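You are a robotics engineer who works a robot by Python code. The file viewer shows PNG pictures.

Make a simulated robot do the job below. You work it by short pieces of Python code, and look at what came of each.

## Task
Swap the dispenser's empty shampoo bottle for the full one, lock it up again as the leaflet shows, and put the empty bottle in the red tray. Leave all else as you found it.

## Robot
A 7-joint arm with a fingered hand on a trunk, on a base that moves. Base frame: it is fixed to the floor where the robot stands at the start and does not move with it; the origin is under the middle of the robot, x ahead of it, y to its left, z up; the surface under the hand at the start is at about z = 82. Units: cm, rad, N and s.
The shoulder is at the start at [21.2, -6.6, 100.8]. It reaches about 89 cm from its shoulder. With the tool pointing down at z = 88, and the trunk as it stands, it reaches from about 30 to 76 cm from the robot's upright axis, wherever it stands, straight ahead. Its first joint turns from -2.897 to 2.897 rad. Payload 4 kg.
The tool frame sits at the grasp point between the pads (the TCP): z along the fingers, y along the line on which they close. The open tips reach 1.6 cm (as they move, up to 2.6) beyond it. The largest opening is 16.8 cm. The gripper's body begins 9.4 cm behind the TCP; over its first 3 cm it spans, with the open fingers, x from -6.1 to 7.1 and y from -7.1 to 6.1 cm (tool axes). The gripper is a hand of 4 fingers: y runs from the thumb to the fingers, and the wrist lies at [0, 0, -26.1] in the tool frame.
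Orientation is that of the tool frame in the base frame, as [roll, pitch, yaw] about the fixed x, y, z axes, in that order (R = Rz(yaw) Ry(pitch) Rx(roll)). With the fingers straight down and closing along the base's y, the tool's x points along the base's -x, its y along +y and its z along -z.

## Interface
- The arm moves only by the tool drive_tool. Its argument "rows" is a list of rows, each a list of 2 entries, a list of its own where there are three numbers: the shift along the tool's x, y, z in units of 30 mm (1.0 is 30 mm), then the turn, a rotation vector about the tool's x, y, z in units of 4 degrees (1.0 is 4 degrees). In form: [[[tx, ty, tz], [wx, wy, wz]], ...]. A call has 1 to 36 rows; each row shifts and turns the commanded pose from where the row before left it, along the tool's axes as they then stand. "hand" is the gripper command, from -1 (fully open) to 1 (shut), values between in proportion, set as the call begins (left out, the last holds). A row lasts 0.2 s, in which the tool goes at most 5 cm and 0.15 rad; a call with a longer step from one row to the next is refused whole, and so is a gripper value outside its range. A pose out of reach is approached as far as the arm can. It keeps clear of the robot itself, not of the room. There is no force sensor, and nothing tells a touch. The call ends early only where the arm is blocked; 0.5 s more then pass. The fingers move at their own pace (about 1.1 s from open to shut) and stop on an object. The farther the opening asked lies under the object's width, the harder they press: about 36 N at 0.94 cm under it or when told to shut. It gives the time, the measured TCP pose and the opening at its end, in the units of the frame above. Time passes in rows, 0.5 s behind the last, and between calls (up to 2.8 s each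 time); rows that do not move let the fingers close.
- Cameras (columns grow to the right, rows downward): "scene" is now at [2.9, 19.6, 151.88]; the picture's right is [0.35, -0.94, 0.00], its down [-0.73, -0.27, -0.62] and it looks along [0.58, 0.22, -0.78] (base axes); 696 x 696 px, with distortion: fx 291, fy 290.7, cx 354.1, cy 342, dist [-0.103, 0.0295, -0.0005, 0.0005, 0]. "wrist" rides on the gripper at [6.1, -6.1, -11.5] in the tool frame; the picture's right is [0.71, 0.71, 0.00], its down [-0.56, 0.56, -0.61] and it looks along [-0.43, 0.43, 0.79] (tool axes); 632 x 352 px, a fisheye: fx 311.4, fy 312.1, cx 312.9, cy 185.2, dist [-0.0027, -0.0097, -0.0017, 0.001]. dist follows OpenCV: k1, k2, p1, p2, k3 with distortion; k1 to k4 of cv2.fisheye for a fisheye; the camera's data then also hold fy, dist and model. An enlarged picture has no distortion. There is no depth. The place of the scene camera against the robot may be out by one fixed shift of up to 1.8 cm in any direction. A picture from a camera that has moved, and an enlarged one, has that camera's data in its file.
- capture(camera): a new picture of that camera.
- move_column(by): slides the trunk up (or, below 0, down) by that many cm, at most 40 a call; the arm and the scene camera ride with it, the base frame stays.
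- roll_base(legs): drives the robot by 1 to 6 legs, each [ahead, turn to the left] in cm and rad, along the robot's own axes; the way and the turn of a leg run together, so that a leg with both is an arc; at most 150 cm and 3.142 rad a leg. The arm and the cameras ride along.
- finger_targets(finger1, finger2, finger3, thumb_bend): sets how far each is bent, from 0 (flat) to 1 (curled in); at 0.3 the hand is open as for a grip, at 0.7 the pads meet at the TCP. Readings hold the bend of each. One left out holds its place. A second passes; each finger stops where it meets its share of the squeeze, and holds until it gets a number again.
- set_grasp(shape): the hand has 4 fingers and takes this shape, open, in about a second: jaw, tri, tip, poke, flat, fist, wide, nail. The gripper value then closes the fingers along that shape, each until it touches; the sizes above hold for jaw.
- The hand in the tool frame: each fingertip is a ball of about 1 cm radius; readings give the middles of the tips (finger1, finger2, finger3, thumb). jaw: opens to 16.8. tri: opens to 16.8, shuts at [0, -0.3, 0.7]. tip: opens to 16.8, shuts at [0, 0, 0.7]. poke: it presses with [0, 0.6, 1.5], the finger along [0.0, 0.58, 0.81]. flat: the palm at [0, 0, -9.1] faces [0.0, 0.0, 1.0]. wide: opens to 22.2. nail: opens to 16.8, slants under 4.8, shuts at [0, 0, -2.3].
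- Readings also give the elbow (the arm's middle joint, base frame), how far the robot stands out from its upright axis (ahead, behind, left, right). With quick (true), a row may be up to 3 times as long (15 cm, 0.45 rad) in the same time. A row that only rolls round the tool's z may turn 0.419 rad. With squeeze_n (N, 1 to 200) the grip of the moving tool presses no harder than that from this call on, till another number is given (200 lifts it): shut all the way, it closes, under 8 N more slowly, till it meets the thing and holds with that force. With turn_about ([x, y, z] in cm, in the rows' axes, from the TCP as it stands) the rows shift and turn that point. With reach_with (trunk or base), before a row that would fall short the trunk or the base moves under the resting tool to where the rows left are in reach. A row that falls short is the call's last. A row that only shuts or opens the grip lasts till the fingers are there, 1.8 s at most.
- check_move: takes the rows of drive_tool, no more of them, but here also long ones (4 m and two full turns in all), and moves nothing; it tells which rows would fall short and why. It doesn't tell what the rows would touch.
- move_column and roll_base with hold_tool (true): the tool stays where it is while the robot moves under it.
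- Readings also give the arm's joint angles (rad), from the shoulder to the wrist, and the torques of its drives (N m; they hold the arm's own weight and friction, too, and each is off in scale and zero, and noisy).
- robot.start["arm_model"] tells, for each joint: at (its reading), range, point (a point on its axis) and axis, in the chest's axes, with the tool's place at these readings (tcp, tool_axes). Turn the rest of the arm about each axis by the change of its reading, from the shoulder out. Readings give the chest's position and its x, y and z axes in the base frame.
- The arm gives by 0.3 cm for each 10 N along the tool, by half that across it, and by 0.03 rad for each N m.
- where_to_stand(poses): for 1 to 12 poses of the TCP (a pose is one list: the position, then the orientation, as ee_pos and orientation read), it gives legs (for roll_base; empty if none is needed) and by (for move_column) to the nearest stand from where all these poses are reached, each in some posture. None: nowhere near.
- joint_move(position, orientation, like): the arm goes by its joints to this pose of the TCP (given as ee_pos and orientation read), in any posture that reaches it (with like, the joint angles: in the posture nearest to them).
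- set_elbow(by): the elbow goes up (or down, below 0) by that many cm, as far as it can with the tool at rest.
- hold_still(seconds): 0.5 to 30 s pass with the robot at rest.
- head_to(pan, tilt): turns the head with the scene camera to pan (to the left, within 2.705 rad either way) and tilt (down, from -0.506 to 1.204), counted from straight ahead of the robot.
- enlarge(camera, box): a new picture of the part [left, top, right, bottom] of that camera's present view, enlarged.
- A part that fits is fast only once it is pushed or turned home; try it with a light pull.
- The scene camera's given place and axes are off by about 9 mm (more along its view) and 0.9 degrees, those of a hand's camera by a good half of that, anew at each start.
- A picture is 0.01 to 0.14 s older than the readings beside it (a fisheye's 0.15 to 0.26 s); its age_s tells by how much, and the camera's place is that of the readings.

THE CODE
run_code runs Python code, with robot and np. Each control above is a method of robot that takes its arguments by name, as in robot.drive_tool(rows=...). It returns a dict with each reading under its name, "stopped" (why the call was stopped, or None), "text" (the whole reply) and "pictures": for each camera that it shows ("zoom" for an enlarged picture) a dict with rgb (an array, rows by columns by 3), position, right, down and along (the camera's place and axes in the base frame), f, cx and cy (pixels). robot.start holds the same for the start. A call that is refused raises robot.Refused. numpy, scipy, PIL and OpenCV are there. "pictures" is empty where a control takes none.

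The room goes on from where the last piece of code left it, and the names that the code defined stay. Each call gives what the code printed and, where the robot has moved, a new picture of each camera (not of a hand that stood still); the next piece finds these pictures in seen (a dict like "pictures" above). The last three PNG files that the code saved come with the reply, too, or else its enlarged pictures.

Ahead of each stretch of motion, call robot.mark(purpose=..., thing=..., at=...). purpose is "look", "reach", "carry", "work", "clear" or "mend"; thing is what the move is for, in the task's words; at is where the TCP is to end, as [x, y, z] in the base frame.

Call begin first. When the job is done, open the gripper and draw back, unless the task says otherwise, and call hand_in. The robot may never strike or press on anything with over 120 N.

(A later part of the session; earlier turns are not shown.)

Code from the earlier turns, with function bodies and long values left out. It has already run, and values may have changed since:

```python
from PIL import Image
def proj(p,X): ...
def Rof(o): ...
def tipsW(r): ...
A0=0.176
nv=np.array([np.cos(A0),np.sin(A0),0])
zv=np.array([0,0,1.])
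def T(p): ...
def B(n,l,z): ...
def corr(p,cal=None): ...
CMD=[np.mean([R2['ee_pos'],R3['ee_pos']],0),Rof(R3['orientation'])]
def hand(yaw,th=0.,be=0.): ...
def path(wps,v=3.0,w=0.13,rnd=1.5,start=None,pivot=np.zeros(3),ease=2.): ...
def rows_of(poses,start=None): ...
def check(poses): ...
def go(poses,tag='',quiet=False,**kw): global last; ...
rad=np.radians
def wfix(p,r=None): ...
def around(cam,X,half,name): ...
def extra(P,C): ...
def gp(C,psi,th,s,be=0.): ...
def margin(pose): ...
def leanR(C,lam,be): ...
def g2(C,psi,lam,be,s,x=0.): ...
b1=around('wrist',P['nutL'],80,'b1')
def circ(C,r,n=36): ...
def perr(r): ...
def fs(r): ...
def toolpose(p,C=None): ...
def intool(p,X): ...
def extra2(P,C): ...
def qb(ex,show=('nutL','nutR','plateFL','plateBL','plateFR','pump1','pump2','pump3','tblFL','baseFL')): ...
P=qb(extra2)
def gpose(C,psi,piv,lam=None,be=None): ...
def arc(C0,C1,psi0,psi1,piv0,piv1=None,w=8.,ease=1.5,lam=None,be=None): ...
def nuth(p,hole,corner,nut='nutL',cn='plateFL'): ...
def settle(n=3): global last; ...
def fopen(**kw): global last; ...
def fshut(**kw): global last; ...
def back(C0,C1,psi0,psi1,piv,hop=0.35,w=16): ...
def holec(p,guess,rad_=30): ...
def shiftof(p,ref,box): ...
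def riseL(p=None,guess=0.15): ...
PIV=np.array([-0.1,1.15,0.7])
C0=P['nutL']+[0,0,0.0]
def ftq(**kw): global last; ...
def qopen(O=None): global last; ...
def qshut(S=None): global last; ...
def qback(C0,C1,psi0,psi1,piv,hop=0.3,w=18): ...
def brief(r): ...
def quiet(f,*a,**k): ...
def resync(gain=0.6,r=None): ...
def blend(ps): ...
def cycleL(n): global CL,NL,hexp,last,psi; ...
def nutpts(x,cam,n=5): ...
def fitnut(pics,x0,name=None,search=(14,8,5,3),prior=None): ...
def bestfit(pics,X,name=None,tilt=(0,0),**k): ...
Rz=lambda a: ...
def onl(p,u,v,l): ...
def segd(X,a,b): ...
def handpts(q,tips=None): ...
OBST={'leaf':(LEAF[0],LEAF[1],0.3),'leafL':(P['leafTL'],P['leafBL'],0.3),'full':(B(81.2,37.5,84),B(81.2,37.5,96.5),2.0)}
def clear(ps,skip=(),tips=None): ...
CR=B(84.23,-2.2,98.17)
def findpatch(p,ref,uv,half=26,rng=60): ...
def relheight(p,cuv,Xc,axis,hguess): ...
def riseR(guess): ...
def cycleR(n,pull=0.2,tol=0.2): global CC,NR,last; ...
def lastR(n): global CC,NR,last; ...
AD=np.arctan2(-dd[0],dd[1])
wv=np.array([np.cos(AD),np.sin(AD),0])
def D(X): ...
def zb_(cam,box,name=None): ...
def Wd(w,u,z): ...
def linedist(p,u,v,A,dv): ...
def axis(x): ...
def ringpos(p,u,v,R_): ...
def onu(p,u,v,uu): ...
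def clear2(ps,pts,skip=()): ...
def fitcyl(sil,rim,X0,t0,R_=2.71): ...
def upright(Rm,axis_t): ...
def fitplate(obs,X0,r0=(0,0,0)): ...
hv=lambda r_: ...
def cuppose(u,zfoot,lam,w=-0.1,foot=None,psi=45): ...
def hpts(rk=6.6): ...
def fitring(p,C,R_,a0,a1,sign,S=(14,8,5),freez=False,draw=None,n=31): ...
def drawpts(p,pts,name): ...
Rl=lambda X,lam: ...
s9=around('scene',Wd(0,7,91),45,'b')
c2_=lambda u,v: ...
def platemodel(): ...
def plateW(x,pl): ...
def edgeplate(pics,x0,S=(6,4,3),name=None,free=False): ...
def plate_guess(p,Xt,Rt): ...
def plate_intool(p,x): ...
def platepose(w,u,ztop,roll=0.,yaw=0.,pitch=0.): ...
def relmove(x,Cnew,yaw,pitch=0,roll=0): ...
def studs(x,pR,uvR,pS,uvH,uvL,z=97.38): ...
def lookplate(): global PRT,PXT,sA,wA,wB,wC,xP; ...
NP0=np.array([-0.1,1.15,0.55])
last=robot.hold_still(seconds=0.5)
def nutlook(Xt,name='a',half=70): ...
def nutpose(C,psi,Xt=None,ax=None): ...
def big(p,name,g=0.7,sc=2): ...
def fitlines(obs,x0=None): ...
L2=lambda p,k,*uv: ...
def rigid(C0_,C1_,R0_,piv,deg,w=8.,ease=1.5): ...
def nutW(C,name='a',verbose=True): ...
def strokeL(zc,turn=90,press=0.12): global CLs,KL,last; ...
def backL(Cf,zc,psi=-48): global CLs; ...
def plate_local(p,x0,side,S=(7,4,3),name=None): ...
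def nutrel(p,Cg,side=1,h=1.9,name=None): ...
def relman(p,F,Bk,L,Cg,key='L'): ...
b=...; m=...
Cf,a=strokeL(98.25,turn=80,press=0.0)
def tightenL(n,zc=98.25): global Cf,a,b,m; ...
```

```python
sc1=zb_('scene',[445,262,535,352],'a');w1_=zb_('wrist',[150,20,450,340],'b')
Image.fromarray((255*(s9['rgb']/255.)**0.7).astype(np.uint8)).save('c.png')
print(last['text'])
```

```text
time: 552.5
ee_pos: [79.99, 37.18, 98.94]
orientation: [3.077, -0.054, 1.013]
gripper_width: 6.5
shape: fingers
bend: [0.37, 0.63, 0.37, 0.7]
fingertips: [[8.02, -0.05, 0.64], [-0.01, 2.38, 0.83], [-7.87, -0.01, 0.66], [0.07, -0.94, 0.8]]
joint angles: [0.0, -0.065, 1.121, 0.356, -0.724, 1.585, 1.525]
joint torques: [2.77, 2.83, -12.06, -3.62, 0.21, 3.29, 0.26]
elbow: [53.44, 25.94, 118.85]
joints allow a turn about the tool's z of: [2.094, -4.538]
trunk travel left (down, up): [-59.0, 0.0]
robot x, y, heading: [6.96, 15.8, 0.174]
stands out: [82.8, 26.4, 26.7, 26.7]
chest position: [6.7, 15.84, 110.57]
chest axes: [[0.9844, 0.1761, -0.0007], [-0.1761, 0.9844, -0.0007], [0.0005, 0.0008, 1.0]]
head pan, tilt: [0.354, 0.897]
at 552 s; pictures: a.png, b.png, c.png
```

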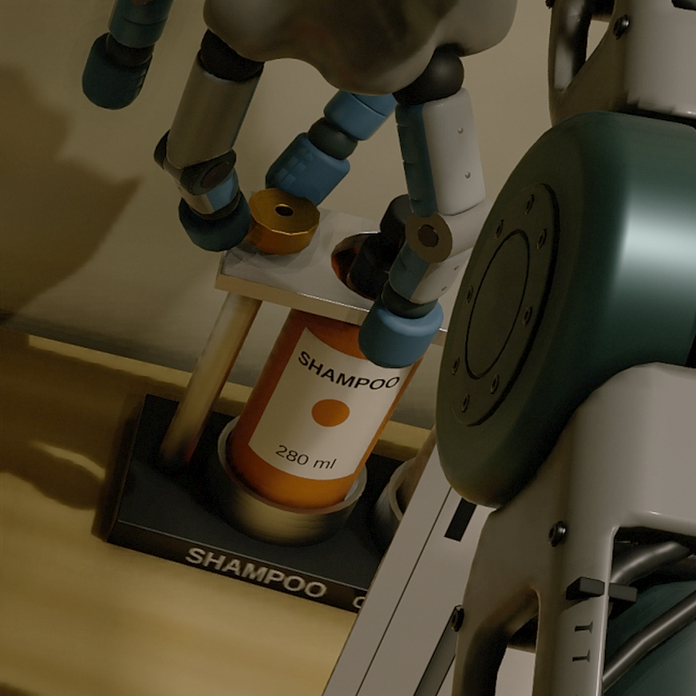

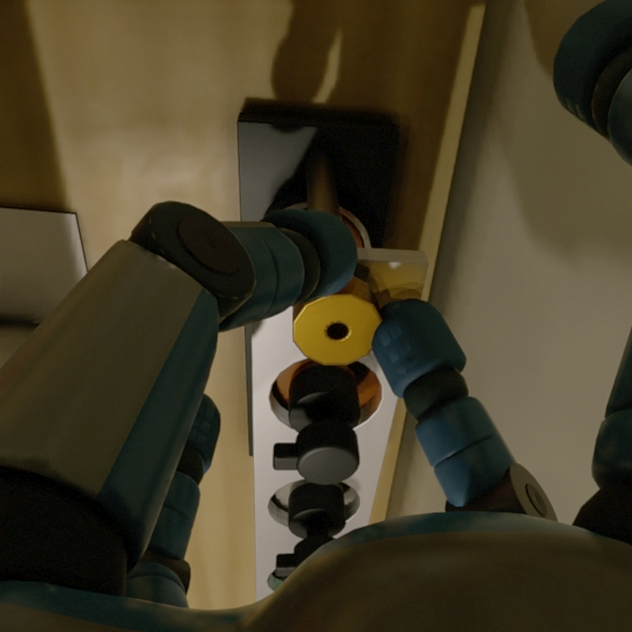

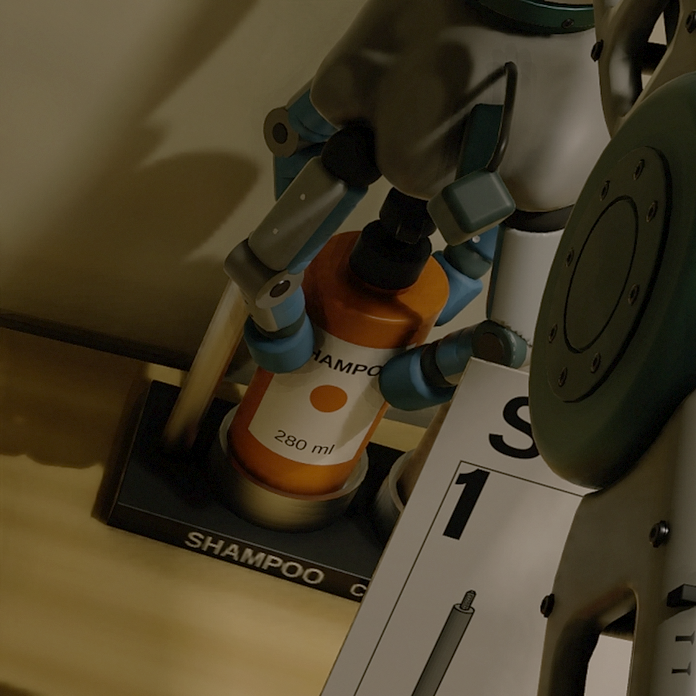

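```python
robot.mark(purpose='clear',thing='left nut of the dispenser',at=[round(float(v),1) for v in CMD[0]+zv*4])
qopen();print(brief(last))
sc2=zb_('scene',[445,262,535,352],'a');w2_=zb_('wrist',[150,20,450,340],'b')
p,x,o_=nutW(B(85.1,21.4,98.3),'c')
```

```text
t 553.8 err [-0.01  0.21  0.11] rot [ 0.1  0.1 -0.1] A [4.64 0.69] B [-2.21  0.71] tq [-0.24, 0.32, -12.96, -5.43, 0.18, -0.22, -0.01] q45 [0.36, -0.719] ch 110.46
{'T': array([85.2 , 21.31, 98.33]), 'tool': array([-0.65,  0.7 ,  0.66]), 'tilt': array([1.9, 1.7]), 'ph': 26.5}
at 554 s; pictures: scene, wrist, a.png, b.png, c.png
```

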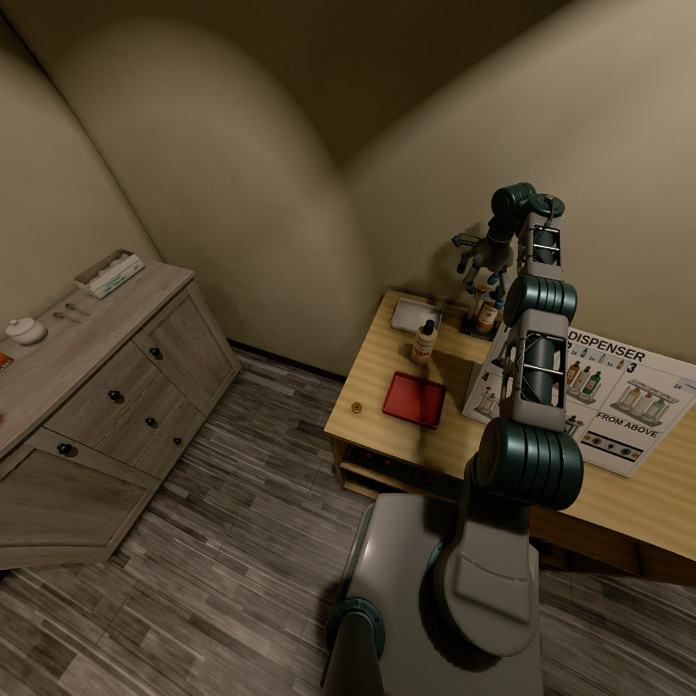

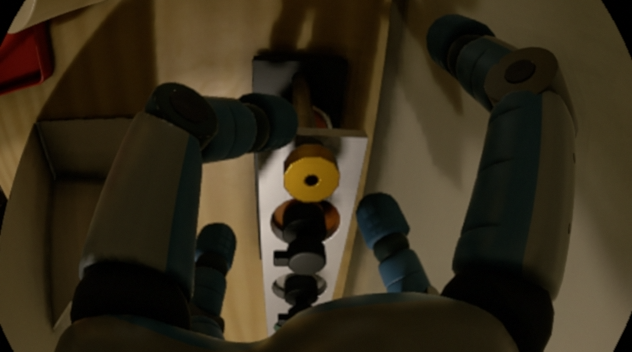

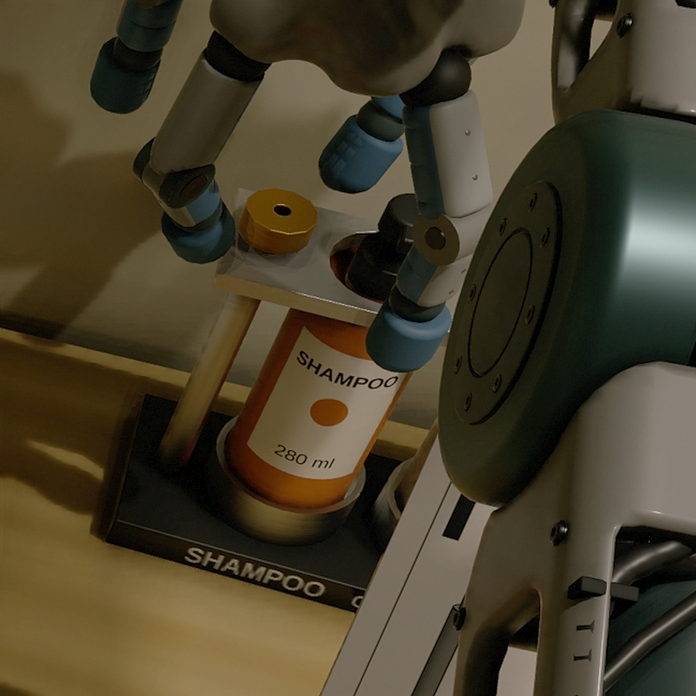

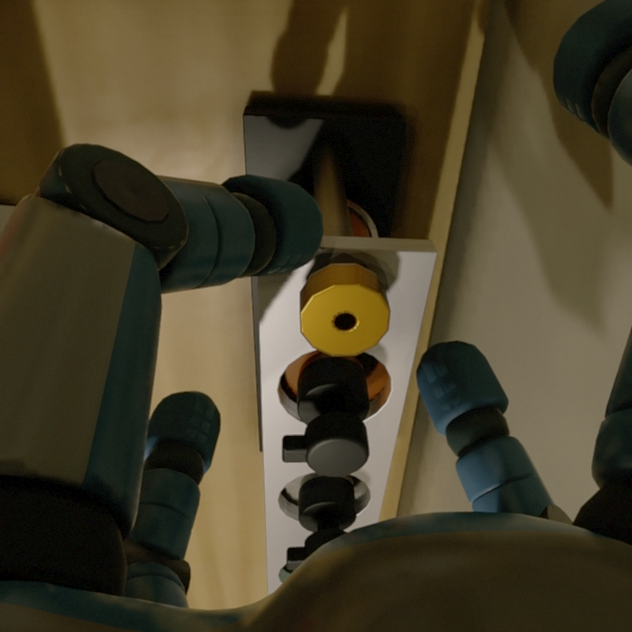

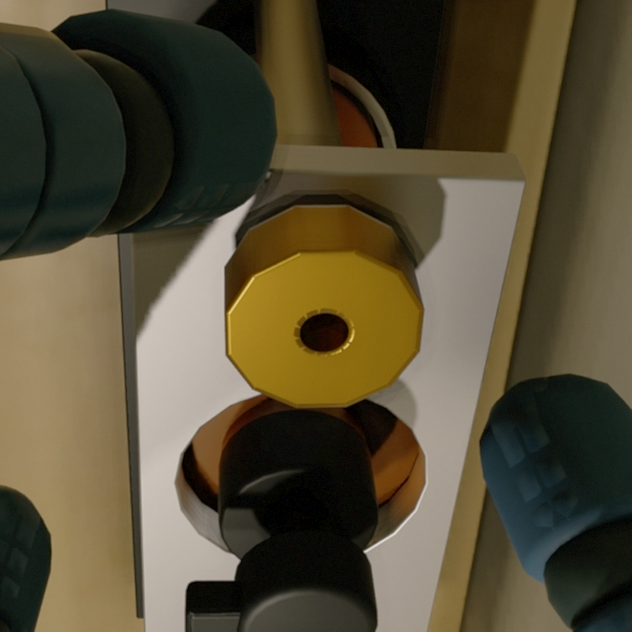

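```python
pc_=p
w3_=zb_('wrist',[240,110,380,340]);big(w3_,'a');big(pc_,'b')
```

```text
at 554 s; pictures: a.png, b.png
```

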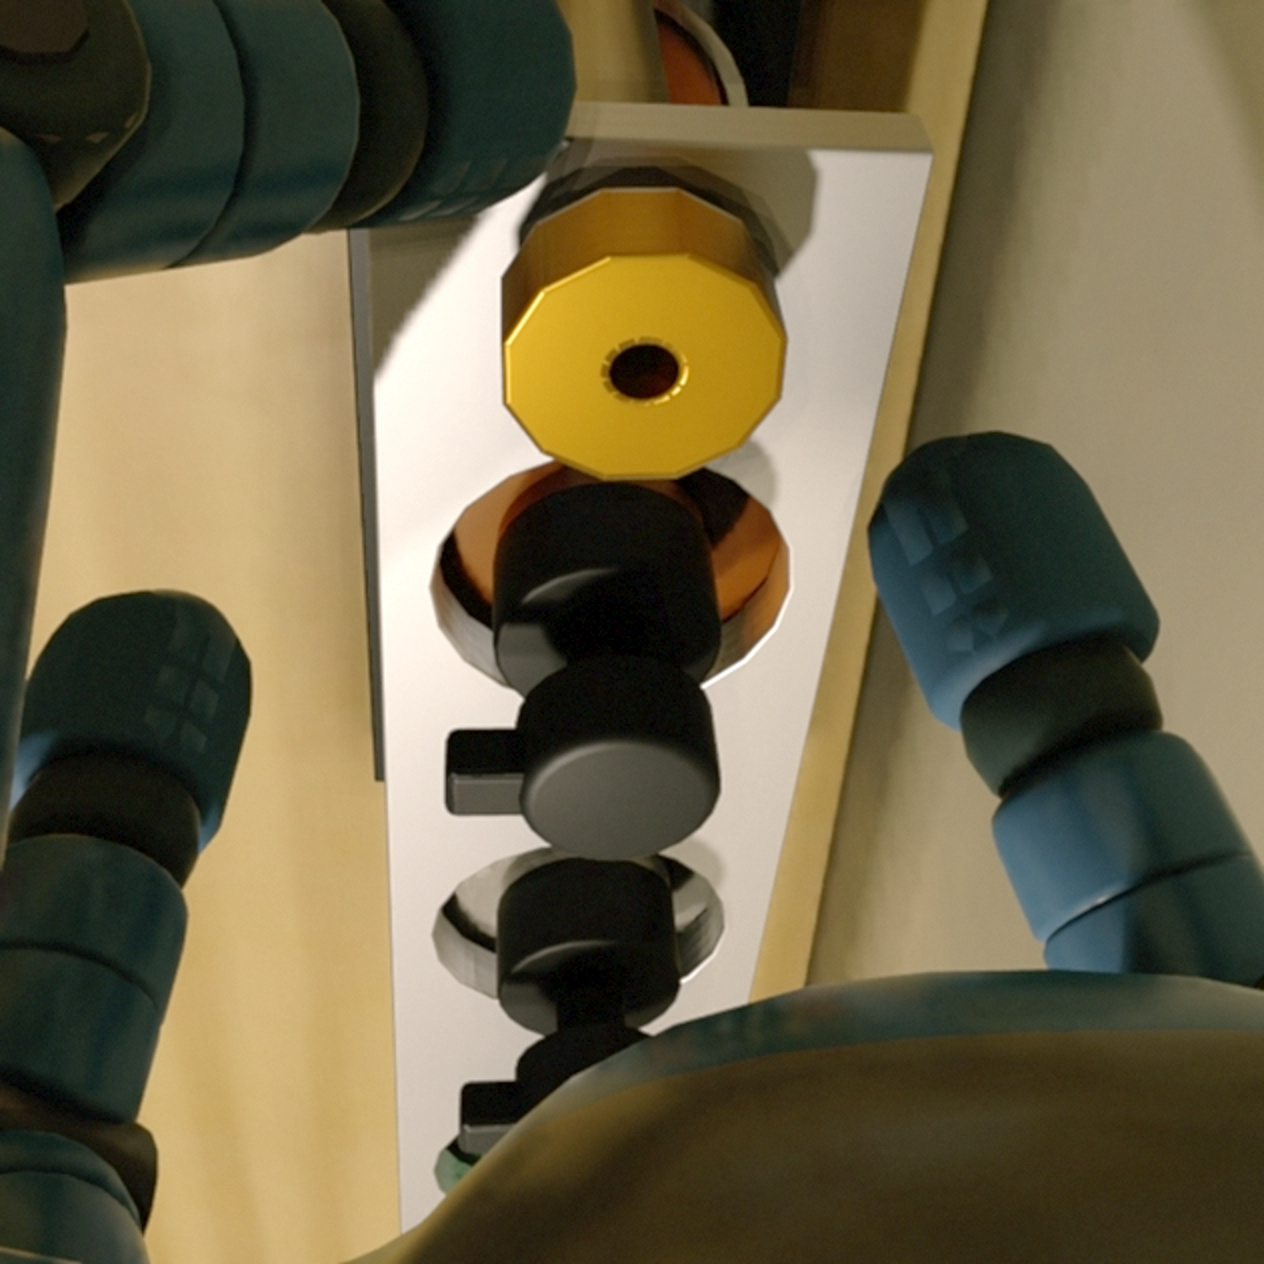

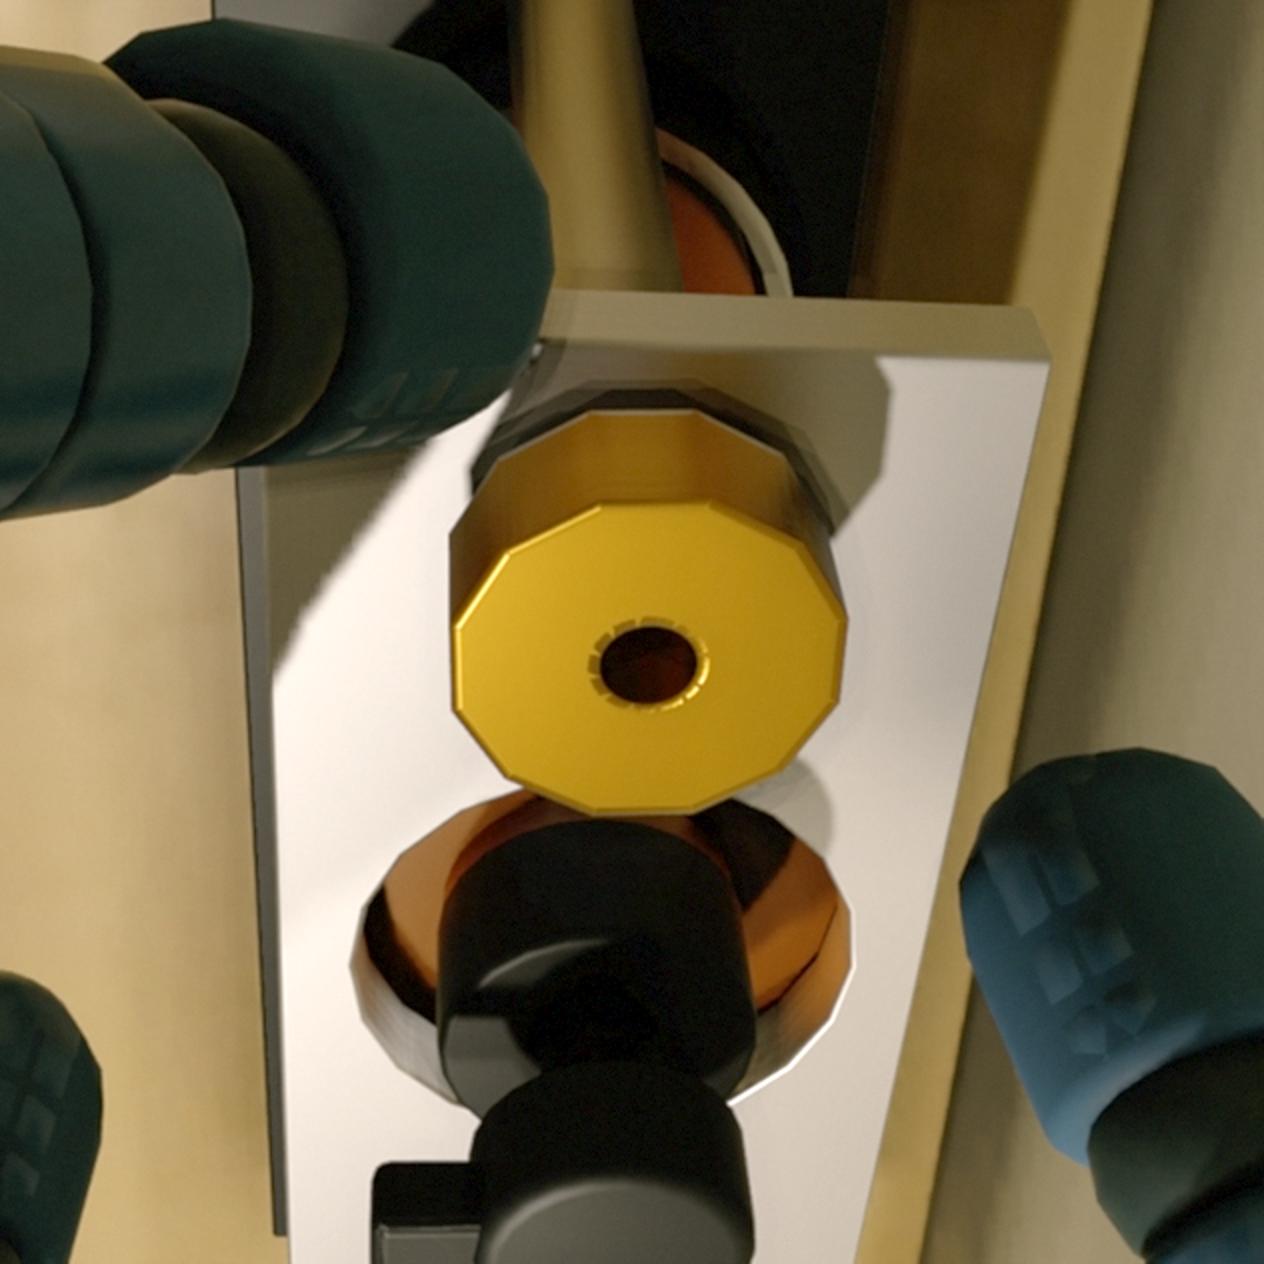

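```python
obs=L2(w3_,'F',(370,260),(380,600),(391,900),(401,1225))+L2(w3_,'B',(932,153),(860,490),(752,995))+L2(w3_,'L',(600,140),(815,149),(932,153))
sL,sR=fitlines(obs);print(T(sL).round(2),T(sR).round(2))
relman(pc_,[(266,480),(278,860),(290,1260)],[(1050,362),(950,830),(858,1260)],[(600,342),(880,355),(1050,361)],B(85.2,21.3,98.3))
dsh=(sL+sR)/2-Wd(-0.1,-0.05,96.7);print('shift of centre',T(dsh).round(2))
NR_=B(44.1,45.15,83.45);RPK2=hand(A0+rad(90),rad(2.0),rad(-1.0))
gN=NR_-RPK2@NP0;hovN=gN+zv*4.5
resync(0.7)
a=CMD[0]+zv*4.2-wv*0.6
HN_=[(t+[0,0,0.1],1.3) for t in np.array(last['fingertips'])]+[(np.array(a_,float),1.4) for a_ in ([8,0,-4],[-8,0,-4],[0,7.2,-3.8],[0,-5.3,-3.8])]+[(np.array([7,-7,-12.5]),3.),(np.array([0,0,-26.]),7.5),(np.array([0,0,-16.]),7.3)]
ps=path([(a,leanR(a,6.5,0.5)@hand(AD-rad(36)),2.0),(B(76,31,103.5),hand(A0+rad(0),rad(3))),(B(62,42,102),hand(A0+rad(50))),(B(47,44.5,96),hand(A0+rad(85))),(hovN,RPK2)],v=4.2,w=0.145,rnd=1.2)
print(len(ps),[round(float(margin(p)),1) for p in ps][:6]);clear2(ps[1:],HN_,skip=('post1',));rc=check(ps)
```

```text
plate [-0.36 -0.01 96.77] yaw 2.25 res 0.022
[85.27 21.43 96.77] [84.33 -2.21 96.77]
hole [-0.82 11.82 96.78] rel [-0.077 -0.095  1.6  ] h on axis 1.7 ph 26.1
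shift of centre [-0.26  0.06  0.07]
22 [1.9, 2.0, 2.4, 3.0, 4.0, 5.0]
{'leaf': (8.8, 5), 'leafL': (8.8, 5), 'p1': (1.2, 0), 'p2': (6.2, 0), 'p3': (12.3, 0), 'post2': (17.3, 0), 'b1': (3.8, 0), 'b3': (12.2, 0), 'leafback': (8.2, 5), 'cond': (5.8, 13), 'condp': (3.0, 12), 'b2': (6.8, 0), 'wall': 3.0}
22 every row is in reach
fingertips at the last pose, as now bent (base frame): [[27.8, 49.5, 87.6], [34.8, 55.5, 87.9], [43.4, 52.2, 87.8], [36.0, 48.7, 87.6]]
at 554 s; pictures: scene, wrist
```

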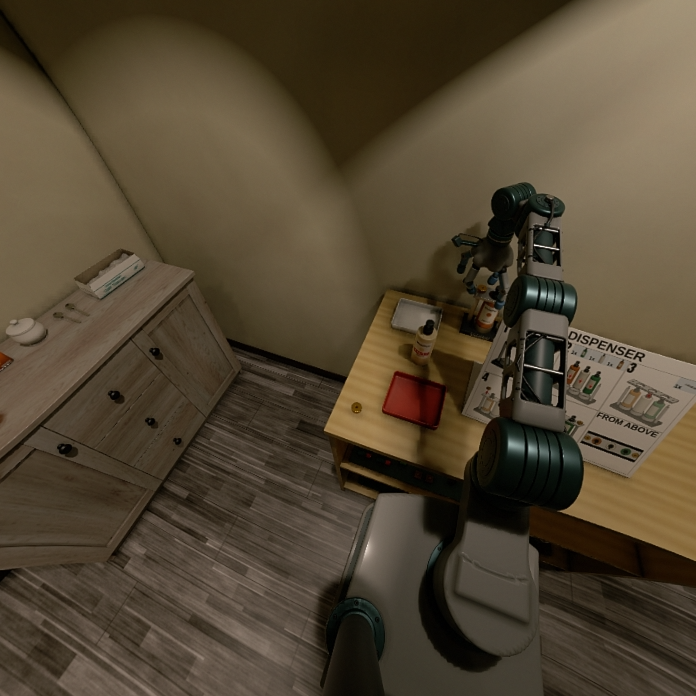

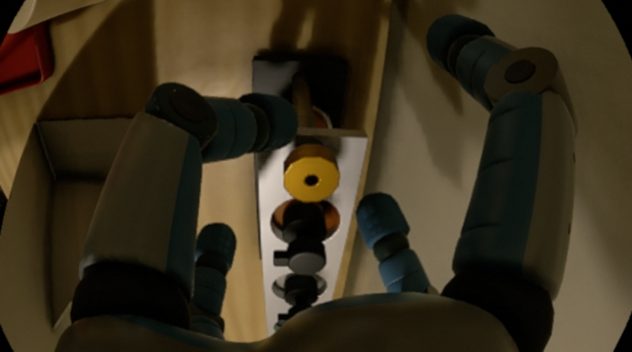

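```python
RPK2=hand(A0+rad(90),rad(1.2),rad(-1.5));gN=NR_-RPK2@NP0;hovN=gN+zv*3.0
ps=path([(a,leanR(a,6.5,0.5)@hand(AD-rad(36)),2.0),(B(76,31,103.5),hand(A0+rad(0),rad(3))),(B(62,42,102),hand(A0+rad(50))),(B(46,44.3,95),hand(A0+rad(85))),(hovN,RPK2,3.2)],v=4.2,w=0.145,rnd=1.2)
rc=check(ps);assert 'every row' in rc['text']
robot.mark(purpose='reach',thing='right nut of the dispenser',at=[round(float(v),1) for v in gN])
r=go(ps,'tonut');print([l for l in r['text'].split('\n') if 'reach' in l])
p,x,o_=nutW(NR_,'a')
```

```text
22 every row is in reach
fingertips at the last pose, as now bent (base frame): [[27.9, 49.5, 86.0], [34.9, 55.5, 86.3], [43.5, 52.2, 86.4], [36.1, 48.7, 86.2]]
tonut t 558.7 stop None T [44.06 43.88 87.11] err [ 0.08 -0.11  0.14] rot [-0.2  0.1 -0.2] q [1.152, -2.121, 1.471, 0.07, -1.442, 1.581, 0.843] tq [0.04, 0.5, -13.06, -4.51, 0.17, -0.03, -0.08] tips [[8.02, -0.05, 0.64], [-0.03, 4.64, 0.69], [-7.87, -0.01, 0.66], [0.05, -2.21, 0.71]] chest z 109.83
[]
{'T': array([44.12, 45.21, 83.33]), 'tool': array([0.03, 1.37, 3.76]), 'tilt': array([-1.1,  0.8]), 'ph': 29.8}
at 559 s; pictures: scene, wrist, a.png
```

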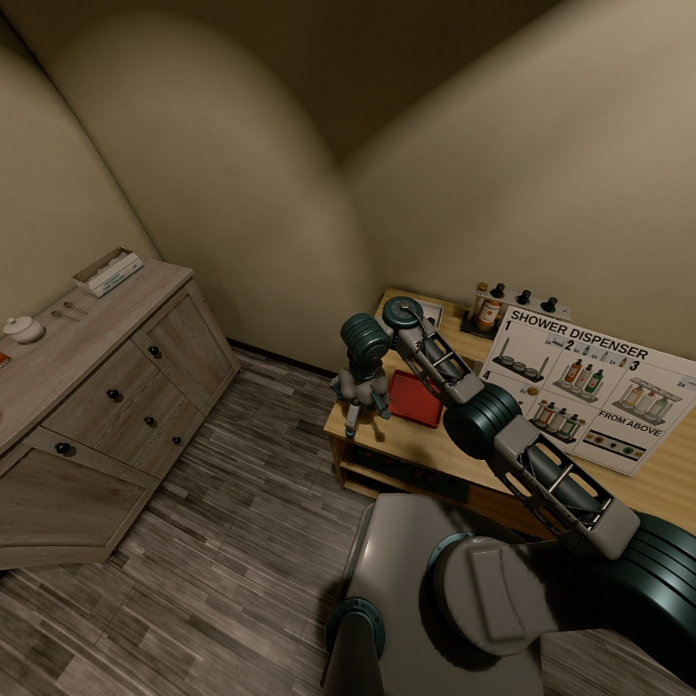

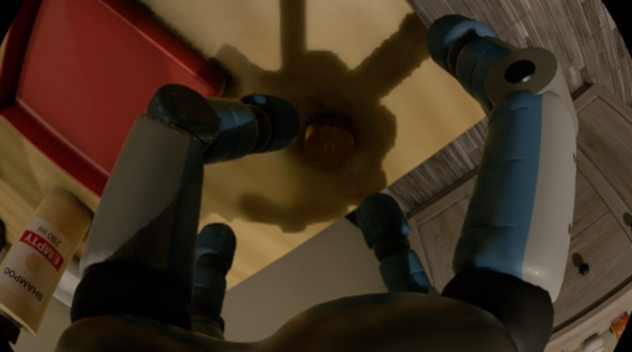

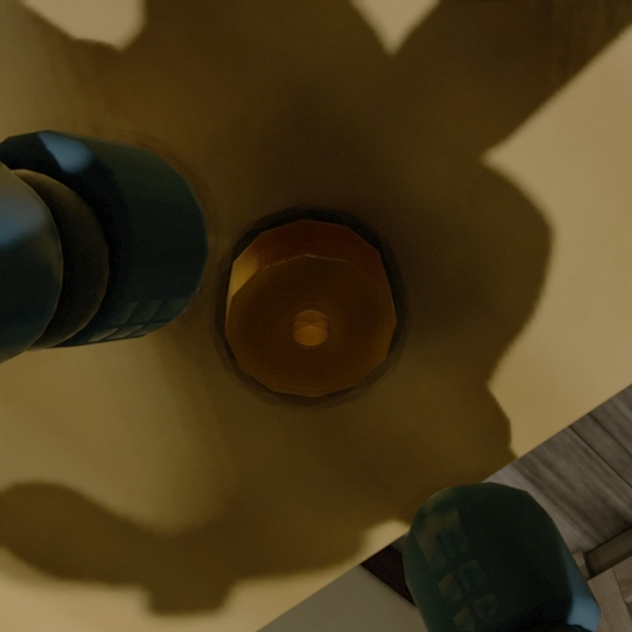

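```python
print(T(last['elbow']).round(1),last["trunk travel left (down, up)"])
s=robot.capture(camera='scene')['pictures']['scene'];q=corr(s)
print({k:proj(q,P[k])[0].round(1).tolist() for k in ('leafTL','leafBL','leafBR')})
sl=zb_('scene',[440,270,696,526],'a');print({k:proj(corr(sl),P[k])[0].round(1).tolist() for k in ('leafTL','leafBL','leafBR','nutL')})
NR_=x[:3]*1;NR_=B(44.1,45.17,83.4)
resync(0.8);gN=NR_-RPK2@NP0+zv*0.0
ps=path([(gN+zv*1.0,RPK2,1.4),(gN,RPK2,0.6)],rnd=0.5,ease=1.5);check(ps)
```

```text
[ 37.1  21.  109.1] [-59.0, 0.0]
{'leafTL': [508.9, 305.3], 'leafBL': [462.1, 413.0], 'leafBR': [632.1, 476.9]}
{'leafTL': [175.0, 108.0], 'leafBL': [56.0, 374.7], 'leafBR': [523.1, 556.4], 'nutL': [109.1, 54.2]}
5 would fall short: row 2, 3 (row 2: joint 4, 5 at its end (1 is at the shoulder); short by 0.7 cm and 0.0 rad; another posture of the arm reaches the last pose; with reach_with the robot looks for a place from which the rows are in reach)
fingertips at the last pose, as now bent (base frame): [[27.8, 49.6, 82.8], [34.8, 55.6, 83.2], [43.4, 52.3, 83.3], [36.0, 48.8, 83.0]]
at 559 s; pictures: scene, wrist, a.png
```

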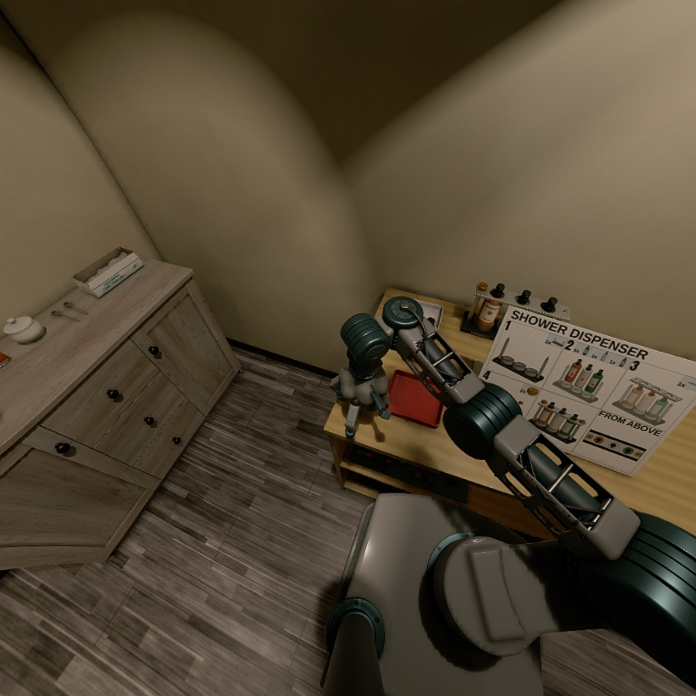

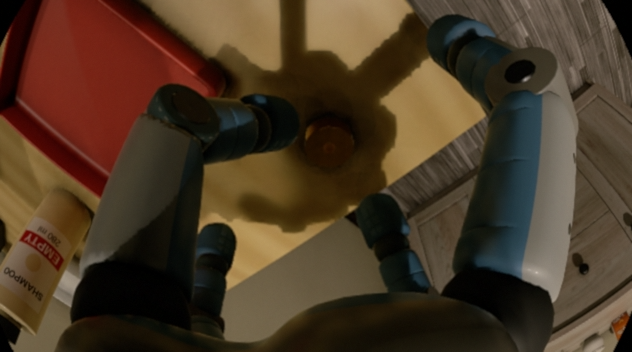

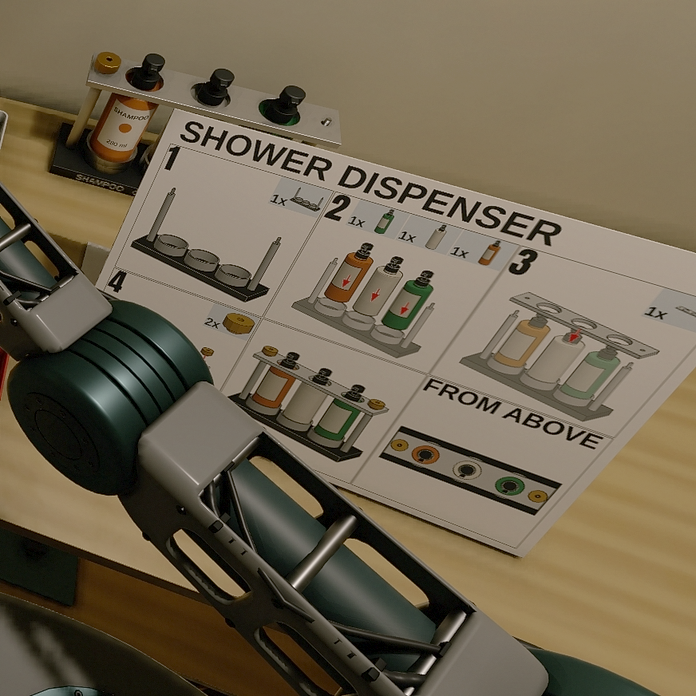

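```python
last=robot.set_elbow(by=22);print(last['text'])
resync(0.8);ps=path([(gN+zv*1.0,RPK2,1.4),(gN,RPK2,0.6)],rnd=0.5,ease=1.5);check(ps)
p,x,o_=nutW(NR_,'a')
```

```text
time: 559.2
ee_pos: [35.7, 50.91, 87.13]
orientation: [3.124, 0.024, -2.97]
gripper_width: 6.72
shape: fingers
bend: [0.37, 0.52, 0.37, 0.64]
fingertips: [[8.02, -0.05, 0.64], [-0.03, 4.64, 0.69], [-7.87, -0.01, 0.66], [0.05, -2.21, 0.71]]
joint angles: [1.15, -2.121, 1.47, 0.072, -1.442, 1.581, 0.843]
joint torques: [0.34, 0.11, -13.09, -4.64, 0.12, 0.1, -0.01]
elbow: [33.16, 27.27, 108.77]
out of reach, approached as far as the arm can: row 1
trunk travel left (down, up): [-58.2, 0.8]
robot x, y, heading: [6.96, 15.8, 0.174]
stands out: [44.8, 26.4, 38.1, 26.7]
chest position: [6.8, 15.73, 109.83]
chest axes: [[0.9844, 0.176, 0.0], [-0.176, 0.9844, -0.0001], [0.0, 0.0001, 1.0]]
head pan, tilt: [0.354, 0.897]
5 would fall short: row 2, 3 (row 2: joint 4, 5 at its end (1 is at the shoulder); short by 0.7 cm and 0.0 rad; another posture of the arm reaches the last pose; with reach_with the robot looks for a place from which the rows are in reach)
fingertips at the last pose, as now bent (base frame): [[27.8, 49.6, 82.8], [34.8, 55.6, 83.1], [43.4, 52.4, 83.2], [36.0, 48.8, 83.0]]
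{'T': array([44.12, 45.24, 83.31]), 'tool': array([0.03, 1.41, 3.8 ]), 'tilt': array([-1.2,  1. ]), 'ph': 0.5}
at 559 s; pictures: scene, wrist, a.png
```

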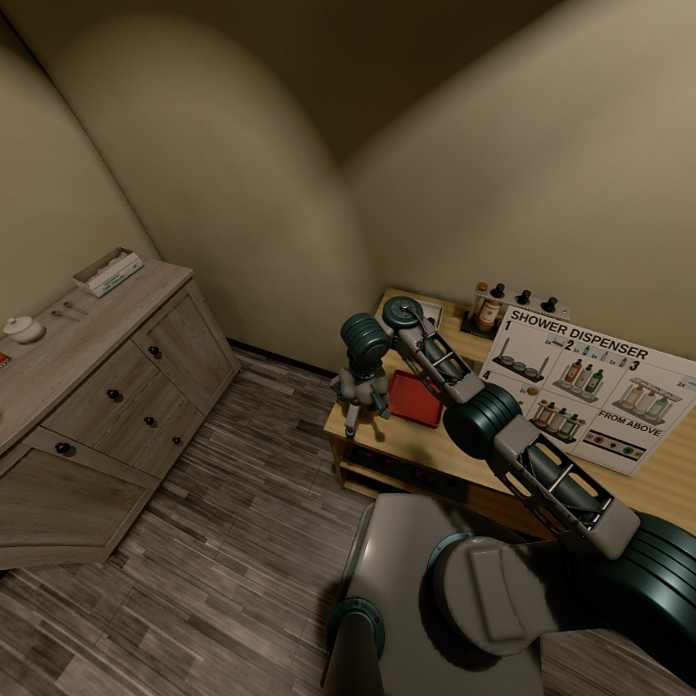

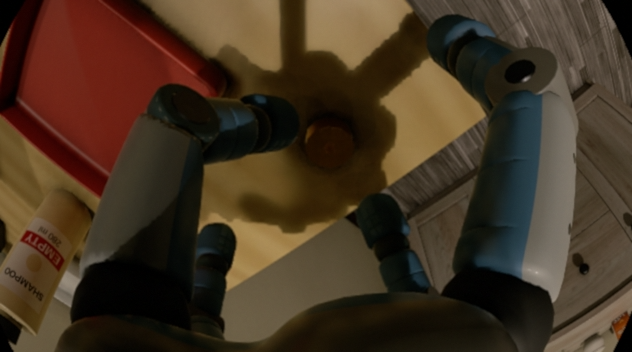

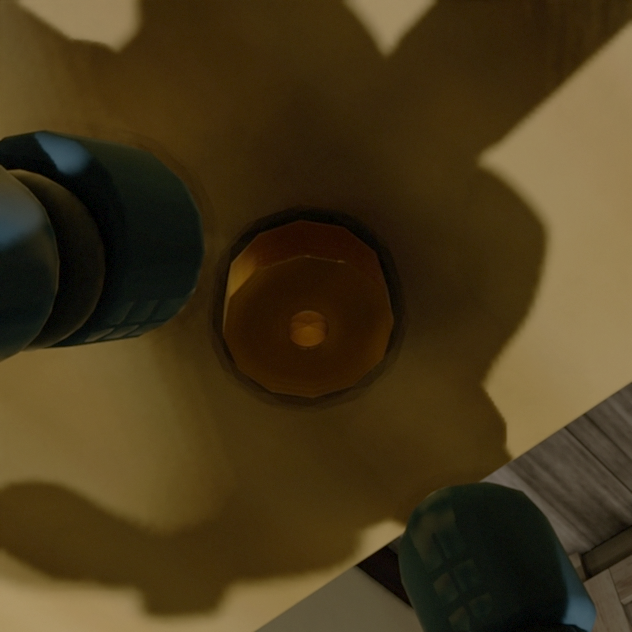

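```python
Rh=Rof(last['orientation']);dv=Rh@(np.array([0.03,1.39,3.78])-np.array([-0.12,1.2,0.62]));print(T(dv))
ps=[(CMD[0]+dv*[1,1,0],CMD[1].copy())];rc=check(ps);assert 'every row' in rc['text']
r=go(ps,'centre')
z0_=last['ee_pos'][2]
last=robot.move_column(by=float(dv[2]));CMD[0]=CMD[0]+zv*dv[2];print(brief(last),z0_,last['ee_pos'],tipsW(last)[:,2].round(2),last['stopped'])
p,x,o_=nutW(NR_,'a')
```

```text
[-0.073  0.246 -3.159]
1 every row is in reach
fingertips at the last pose, as now bent (base frame): [[27.8, 49.7, 86.0], [34.7, 55.7, 86.3], [43.3, 52.5, 86.4], [36.0, 48.9, 86.2]]
centre t 559.7 stop None T [44.01 43.95 86.89] err [ 0.02 -0.17 -0.23] rot [-0.2  0.  -0.1] q [1.141, -2.115, 1.473, 0.068, -1.435, 1.581, 0.841] tq [0.39, 0.34, -12.82, -4.88, 0.12, 0.12, 0.01] tips [[8.02, -0.05, 0.64], [-0.03, 4.64, 0.69], [-7.87, -0.01, 0.66], [0.05, -2.21, 0.71]] chest z 109.83
t 560.6 err [ 0.11 -0.15 -0.05] rot [-0.   0.  -0.1] A [4.64 0.69] B [-2.21  0.71] tq [0.42, -0.22, -12.95, -5.02, -0.02, -0.01, 0.01] q45 [0.059, -1.391] ch 107.0 86.89 [35.72, 51.02, 83.91] [83.08 83.3  83.44 83.16] None
{'T': array([44.15, 45.19, 83.28]), 'tool': array([-0.04,  1.22,  0.61]), 'tilt': array([-0.6,  0.6]), 'ph': 0.4}
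at 561 s; pictures: scene, wrist, a.png
```

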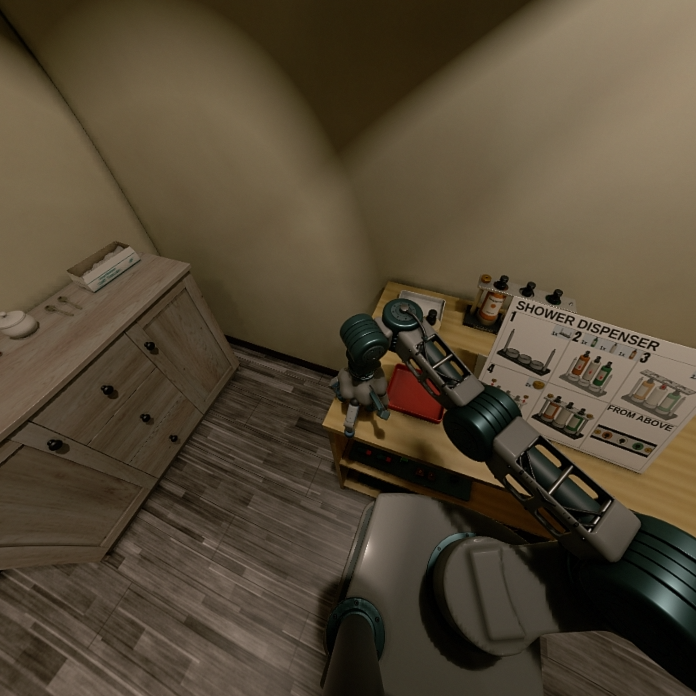

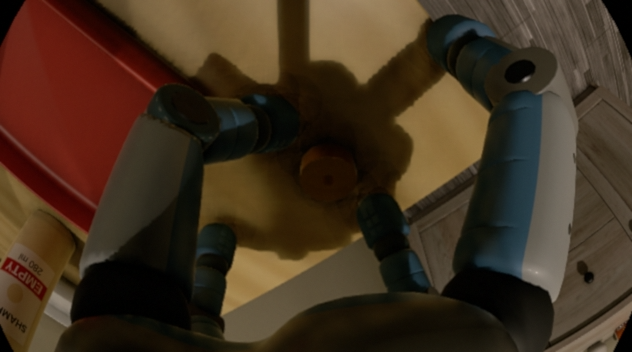

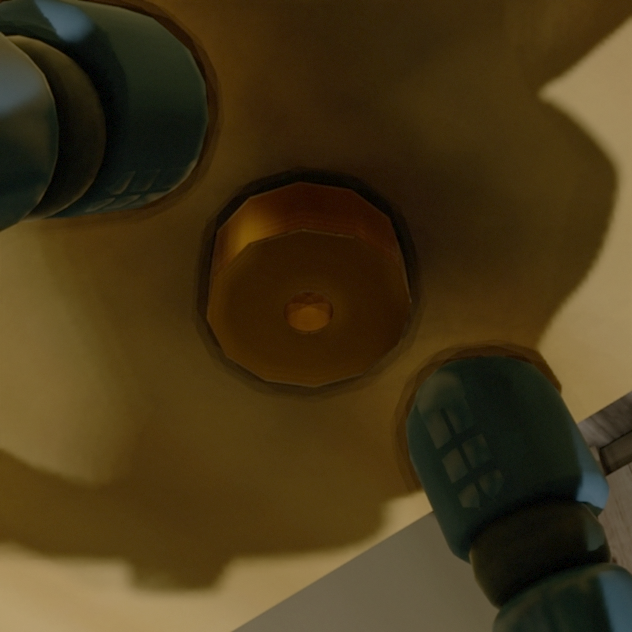

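```python
qshut();print(brief(last))
p,x,o_=nutW(NR_,'b');NXT=intool(p,x[:3])
robot.mark(purpose='carry',thing='right nut of the dispenser',at=[round(float(v),1) for v in gpose(CR+zv*0.45,48,PIV)[0]])
ch=last['chest position'][2];up_=last["trunk travel left (down, up)"][1];print(up_)
last=robot.move_column(by=float(up_));CMD[0]=CMD[0]+zv*up_;print(brief(last),last['ee_pos'],last['joint angles'],last["trunk travel left (down, up)"])
resync(0.7)
y4,x,NXT,NAX=nutlook(NXT)
```

```text
t 561.9 err [0.09 0.03 0.03] rot [ 0.  -0.1 -0.1] A [3.03 0.92] B [-1.01  0.65] tq [0.68, -0.07, -12.43, -4.05, -0.04, 0.16, 0.04] q45 [0.058, -1.391] ch 107.03
{'T': array([44.13, 44.9 , 83.36]), 'tool': array([-0.07,  0.86,  0.59]), 'tilt': array([0.8, 0.3]), 'ph': 1.8}
3.9
t 563.0 err [-0.12 -0.08 -0.15] rot [-0.2  0.   0.1] A [3.23 0.95] B [-0.68  0.55] tq [0.73, -0.23, -13.38, -4.5, 0.05, -0.01, 0.0] q45 [0.066, -1.384] ch 110.58 [35.48, 51.05, 87.71] [1.166, -2.138, 1.477, 0.066, -1.384, 1.581, 0.789] [-59.0, 0.0]
nut top [44.13 45.38 87.04] tilt(about n,l) deg [-5.5  1.6] phase 0.3 n [53] med res 0.05 off []
in tool [-0.12  1.29  0.73] axis [-0.053  0.113 -0.992]
at 563 s; pictures: scene, wrist, b.png, a.png, c.png
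```

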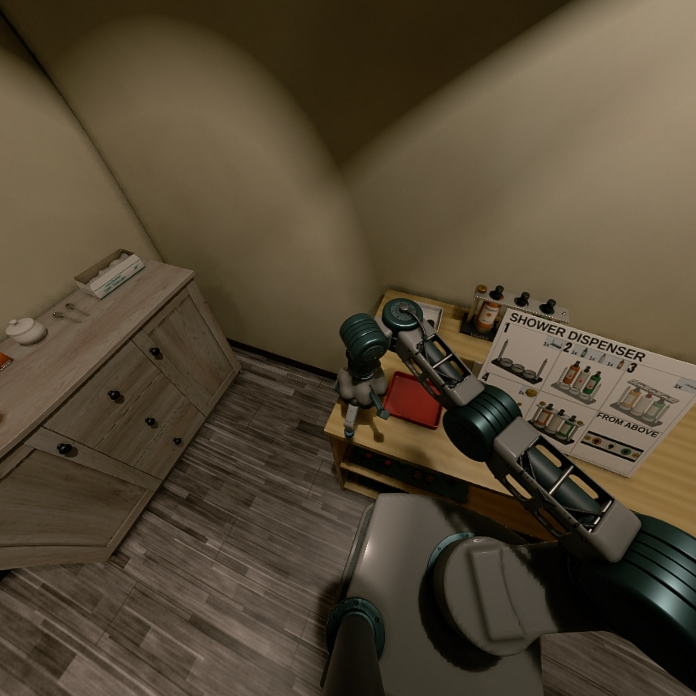

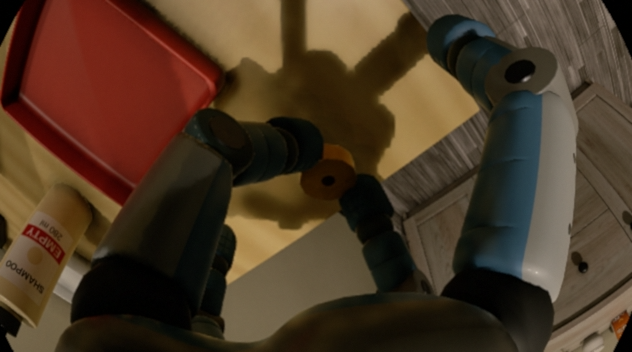

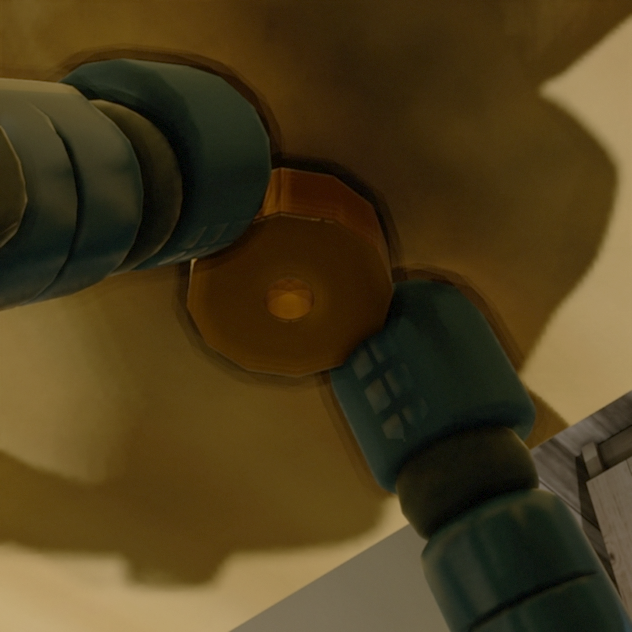

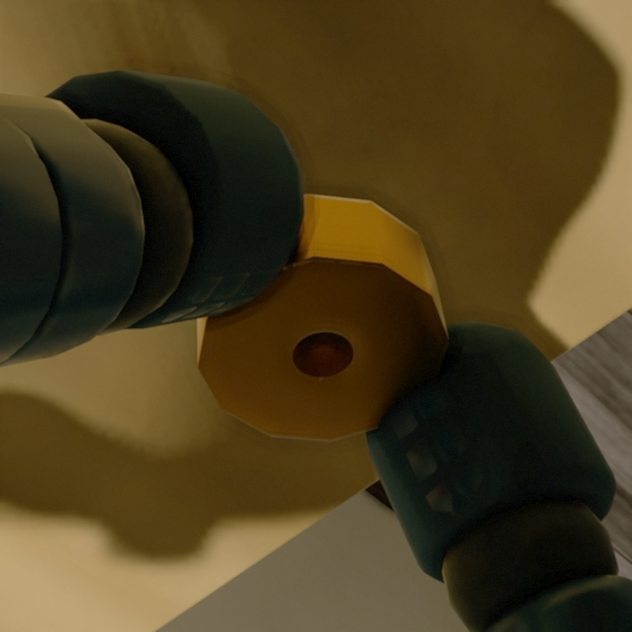

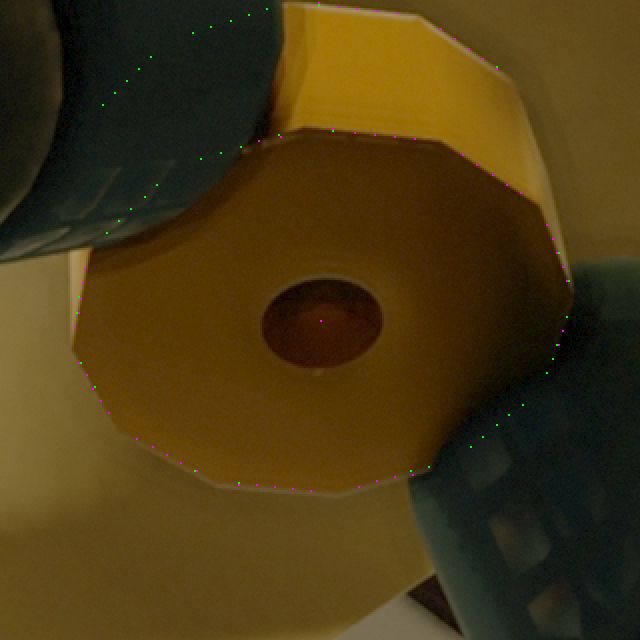

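```python
SRw=B(84.22,-2.28,97.42);AD2=AD+rad(1.7)
pH=nutpose(SRw+zv*3.2,48);print(margin(pH),T(pH[0]))
ps=path([(CMD[0]+zv*6+nv*2,CMD[1]),(B(60,43,102),hand(A0+rad(75),rad(3))),(B(76,29,104),hand(A0+rad(55),rad(4),rad(-2))),(B(79,8,104),pH[1]),(pH[0]+zv*1.8-wv*1.2,pH[1],3.),(pH[0],pH[1],1.3)],v=4.2,rnd=1.3)
HN_=[(t+[0,0,0.1],1.3) for t in np.array(last['fingertips'])]+[(np.array(a,float),1.4) for a in ([8,0,-4],[-8,0,-4],[0,6.4,-3.8],[0,-4.8,-3.8])]+[(np.array([7,-7,-12.5]),3.),(np.array([0,0,-26.]),7.5),(np.array([0,0,-16.]),7.3),(NXT+[0,0,0.8],1.5)]
OBST['nutL']=(B(85.2,21.35,97.2),B(85.2,21.35,97.3),1.5)
print(len(ps),[round(float(margin(p)),1) for p in ps][-6:]);clear2(ps,HN_);rc=check(ps)
Cn=SRw+zv*1.25
full=ps+path([(Cn,pH[1])],pivot=NXT,start=ps[-1],v=1.5)
for deg in (-55,-70):
    tr=rigid(Cn,Cn,pH[1],NXT,deg,w=14,ease=1);print(deg,round(margin(tr[-1]),1),len(full+tr));clear2(tr,HN_,skip=('post2',))
    if len(full+tr)<=36: check(full+tr)
```

```text
2.1549774215223323 [ 83.125  -3.112 101.197]
24 [5.6, 4.4, 3.3, 2.5, 2.2, 2.2]
{'leaf': (3.8, 15), 'leafL': (4.0, 14), 'p1': (2.9, 13), 'p2': (2.8, 15), 'p3': (1.1, 23), 'post1': (5.7, 12), 'post2': (0.9, 23), 'b1': (6.4, 13), 'b3': (3.5, 23), 'leafback': (3.5, 15), 'cond': (6.7, 8), 'condp': (3.7, 8), 'b2': (6.0, 17), 'nutL': (4.0, 12), 'wall': 4.5}
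24 every row is in reach
fingertips at the last pose, as now bent (base frame): [[76.3, 16.2, 100.0], [84.6, 14.1, 100.5], [89.0, 6.9, 100.8], [82.2, 11.0, 100.4]]
-55 3.5 33
{'leaf': (3.9, 0), 'leafL': (11.0, 4), 'p1': (8.2, 4), 'p2': (1.0, 4), 'p3': (0.8, 0), 'post1': (13.5, 4), 'b1': (7.6, 4), 'b3': (1.9, 4), 'leafback': (11.0, 4), 'cond': (27.5, 4), 'condp': (26.3, 4), 'b2': (1.7, 4), 'nutL': (12.6, 4), 'wall': 4.2}
33 every row is in reach
fingertips at the last pose, as now bent (base frame): [[82.5, 20.6, 98.1], [85.5, 12.6, 98.5], [82.1, 4.8, 98.9], [81.6, 12.7, 98.5]]
-70 3.0 34
{'leaf': (3.9, 0), 'leafL': (11.1, 3), 'p1': (8.3, 4), 'p2': (1.1, 4), 'p3': (0.8, 0), 'post1': (13.5, 4), 'b1': (7.7, 4), 'b3': (1.9, 4), 'leafback': (11.1, 3), 'cond': (27.1, 5), 'condp': (25.9, 5), 'b2': (1.8, 4), 'nutL': (12.7, 3), 'wall': 4.2}
34 every row is in reach
fingertips at the last pose, as now bent (base frame): [[84.6, 20.6, 98.1], [85.4, 12.1, 98.5], [80.1, 5.5, 98.9], [81.6, 13.2, 98.5]]
at 563 s; pictures: scene, wrist
```

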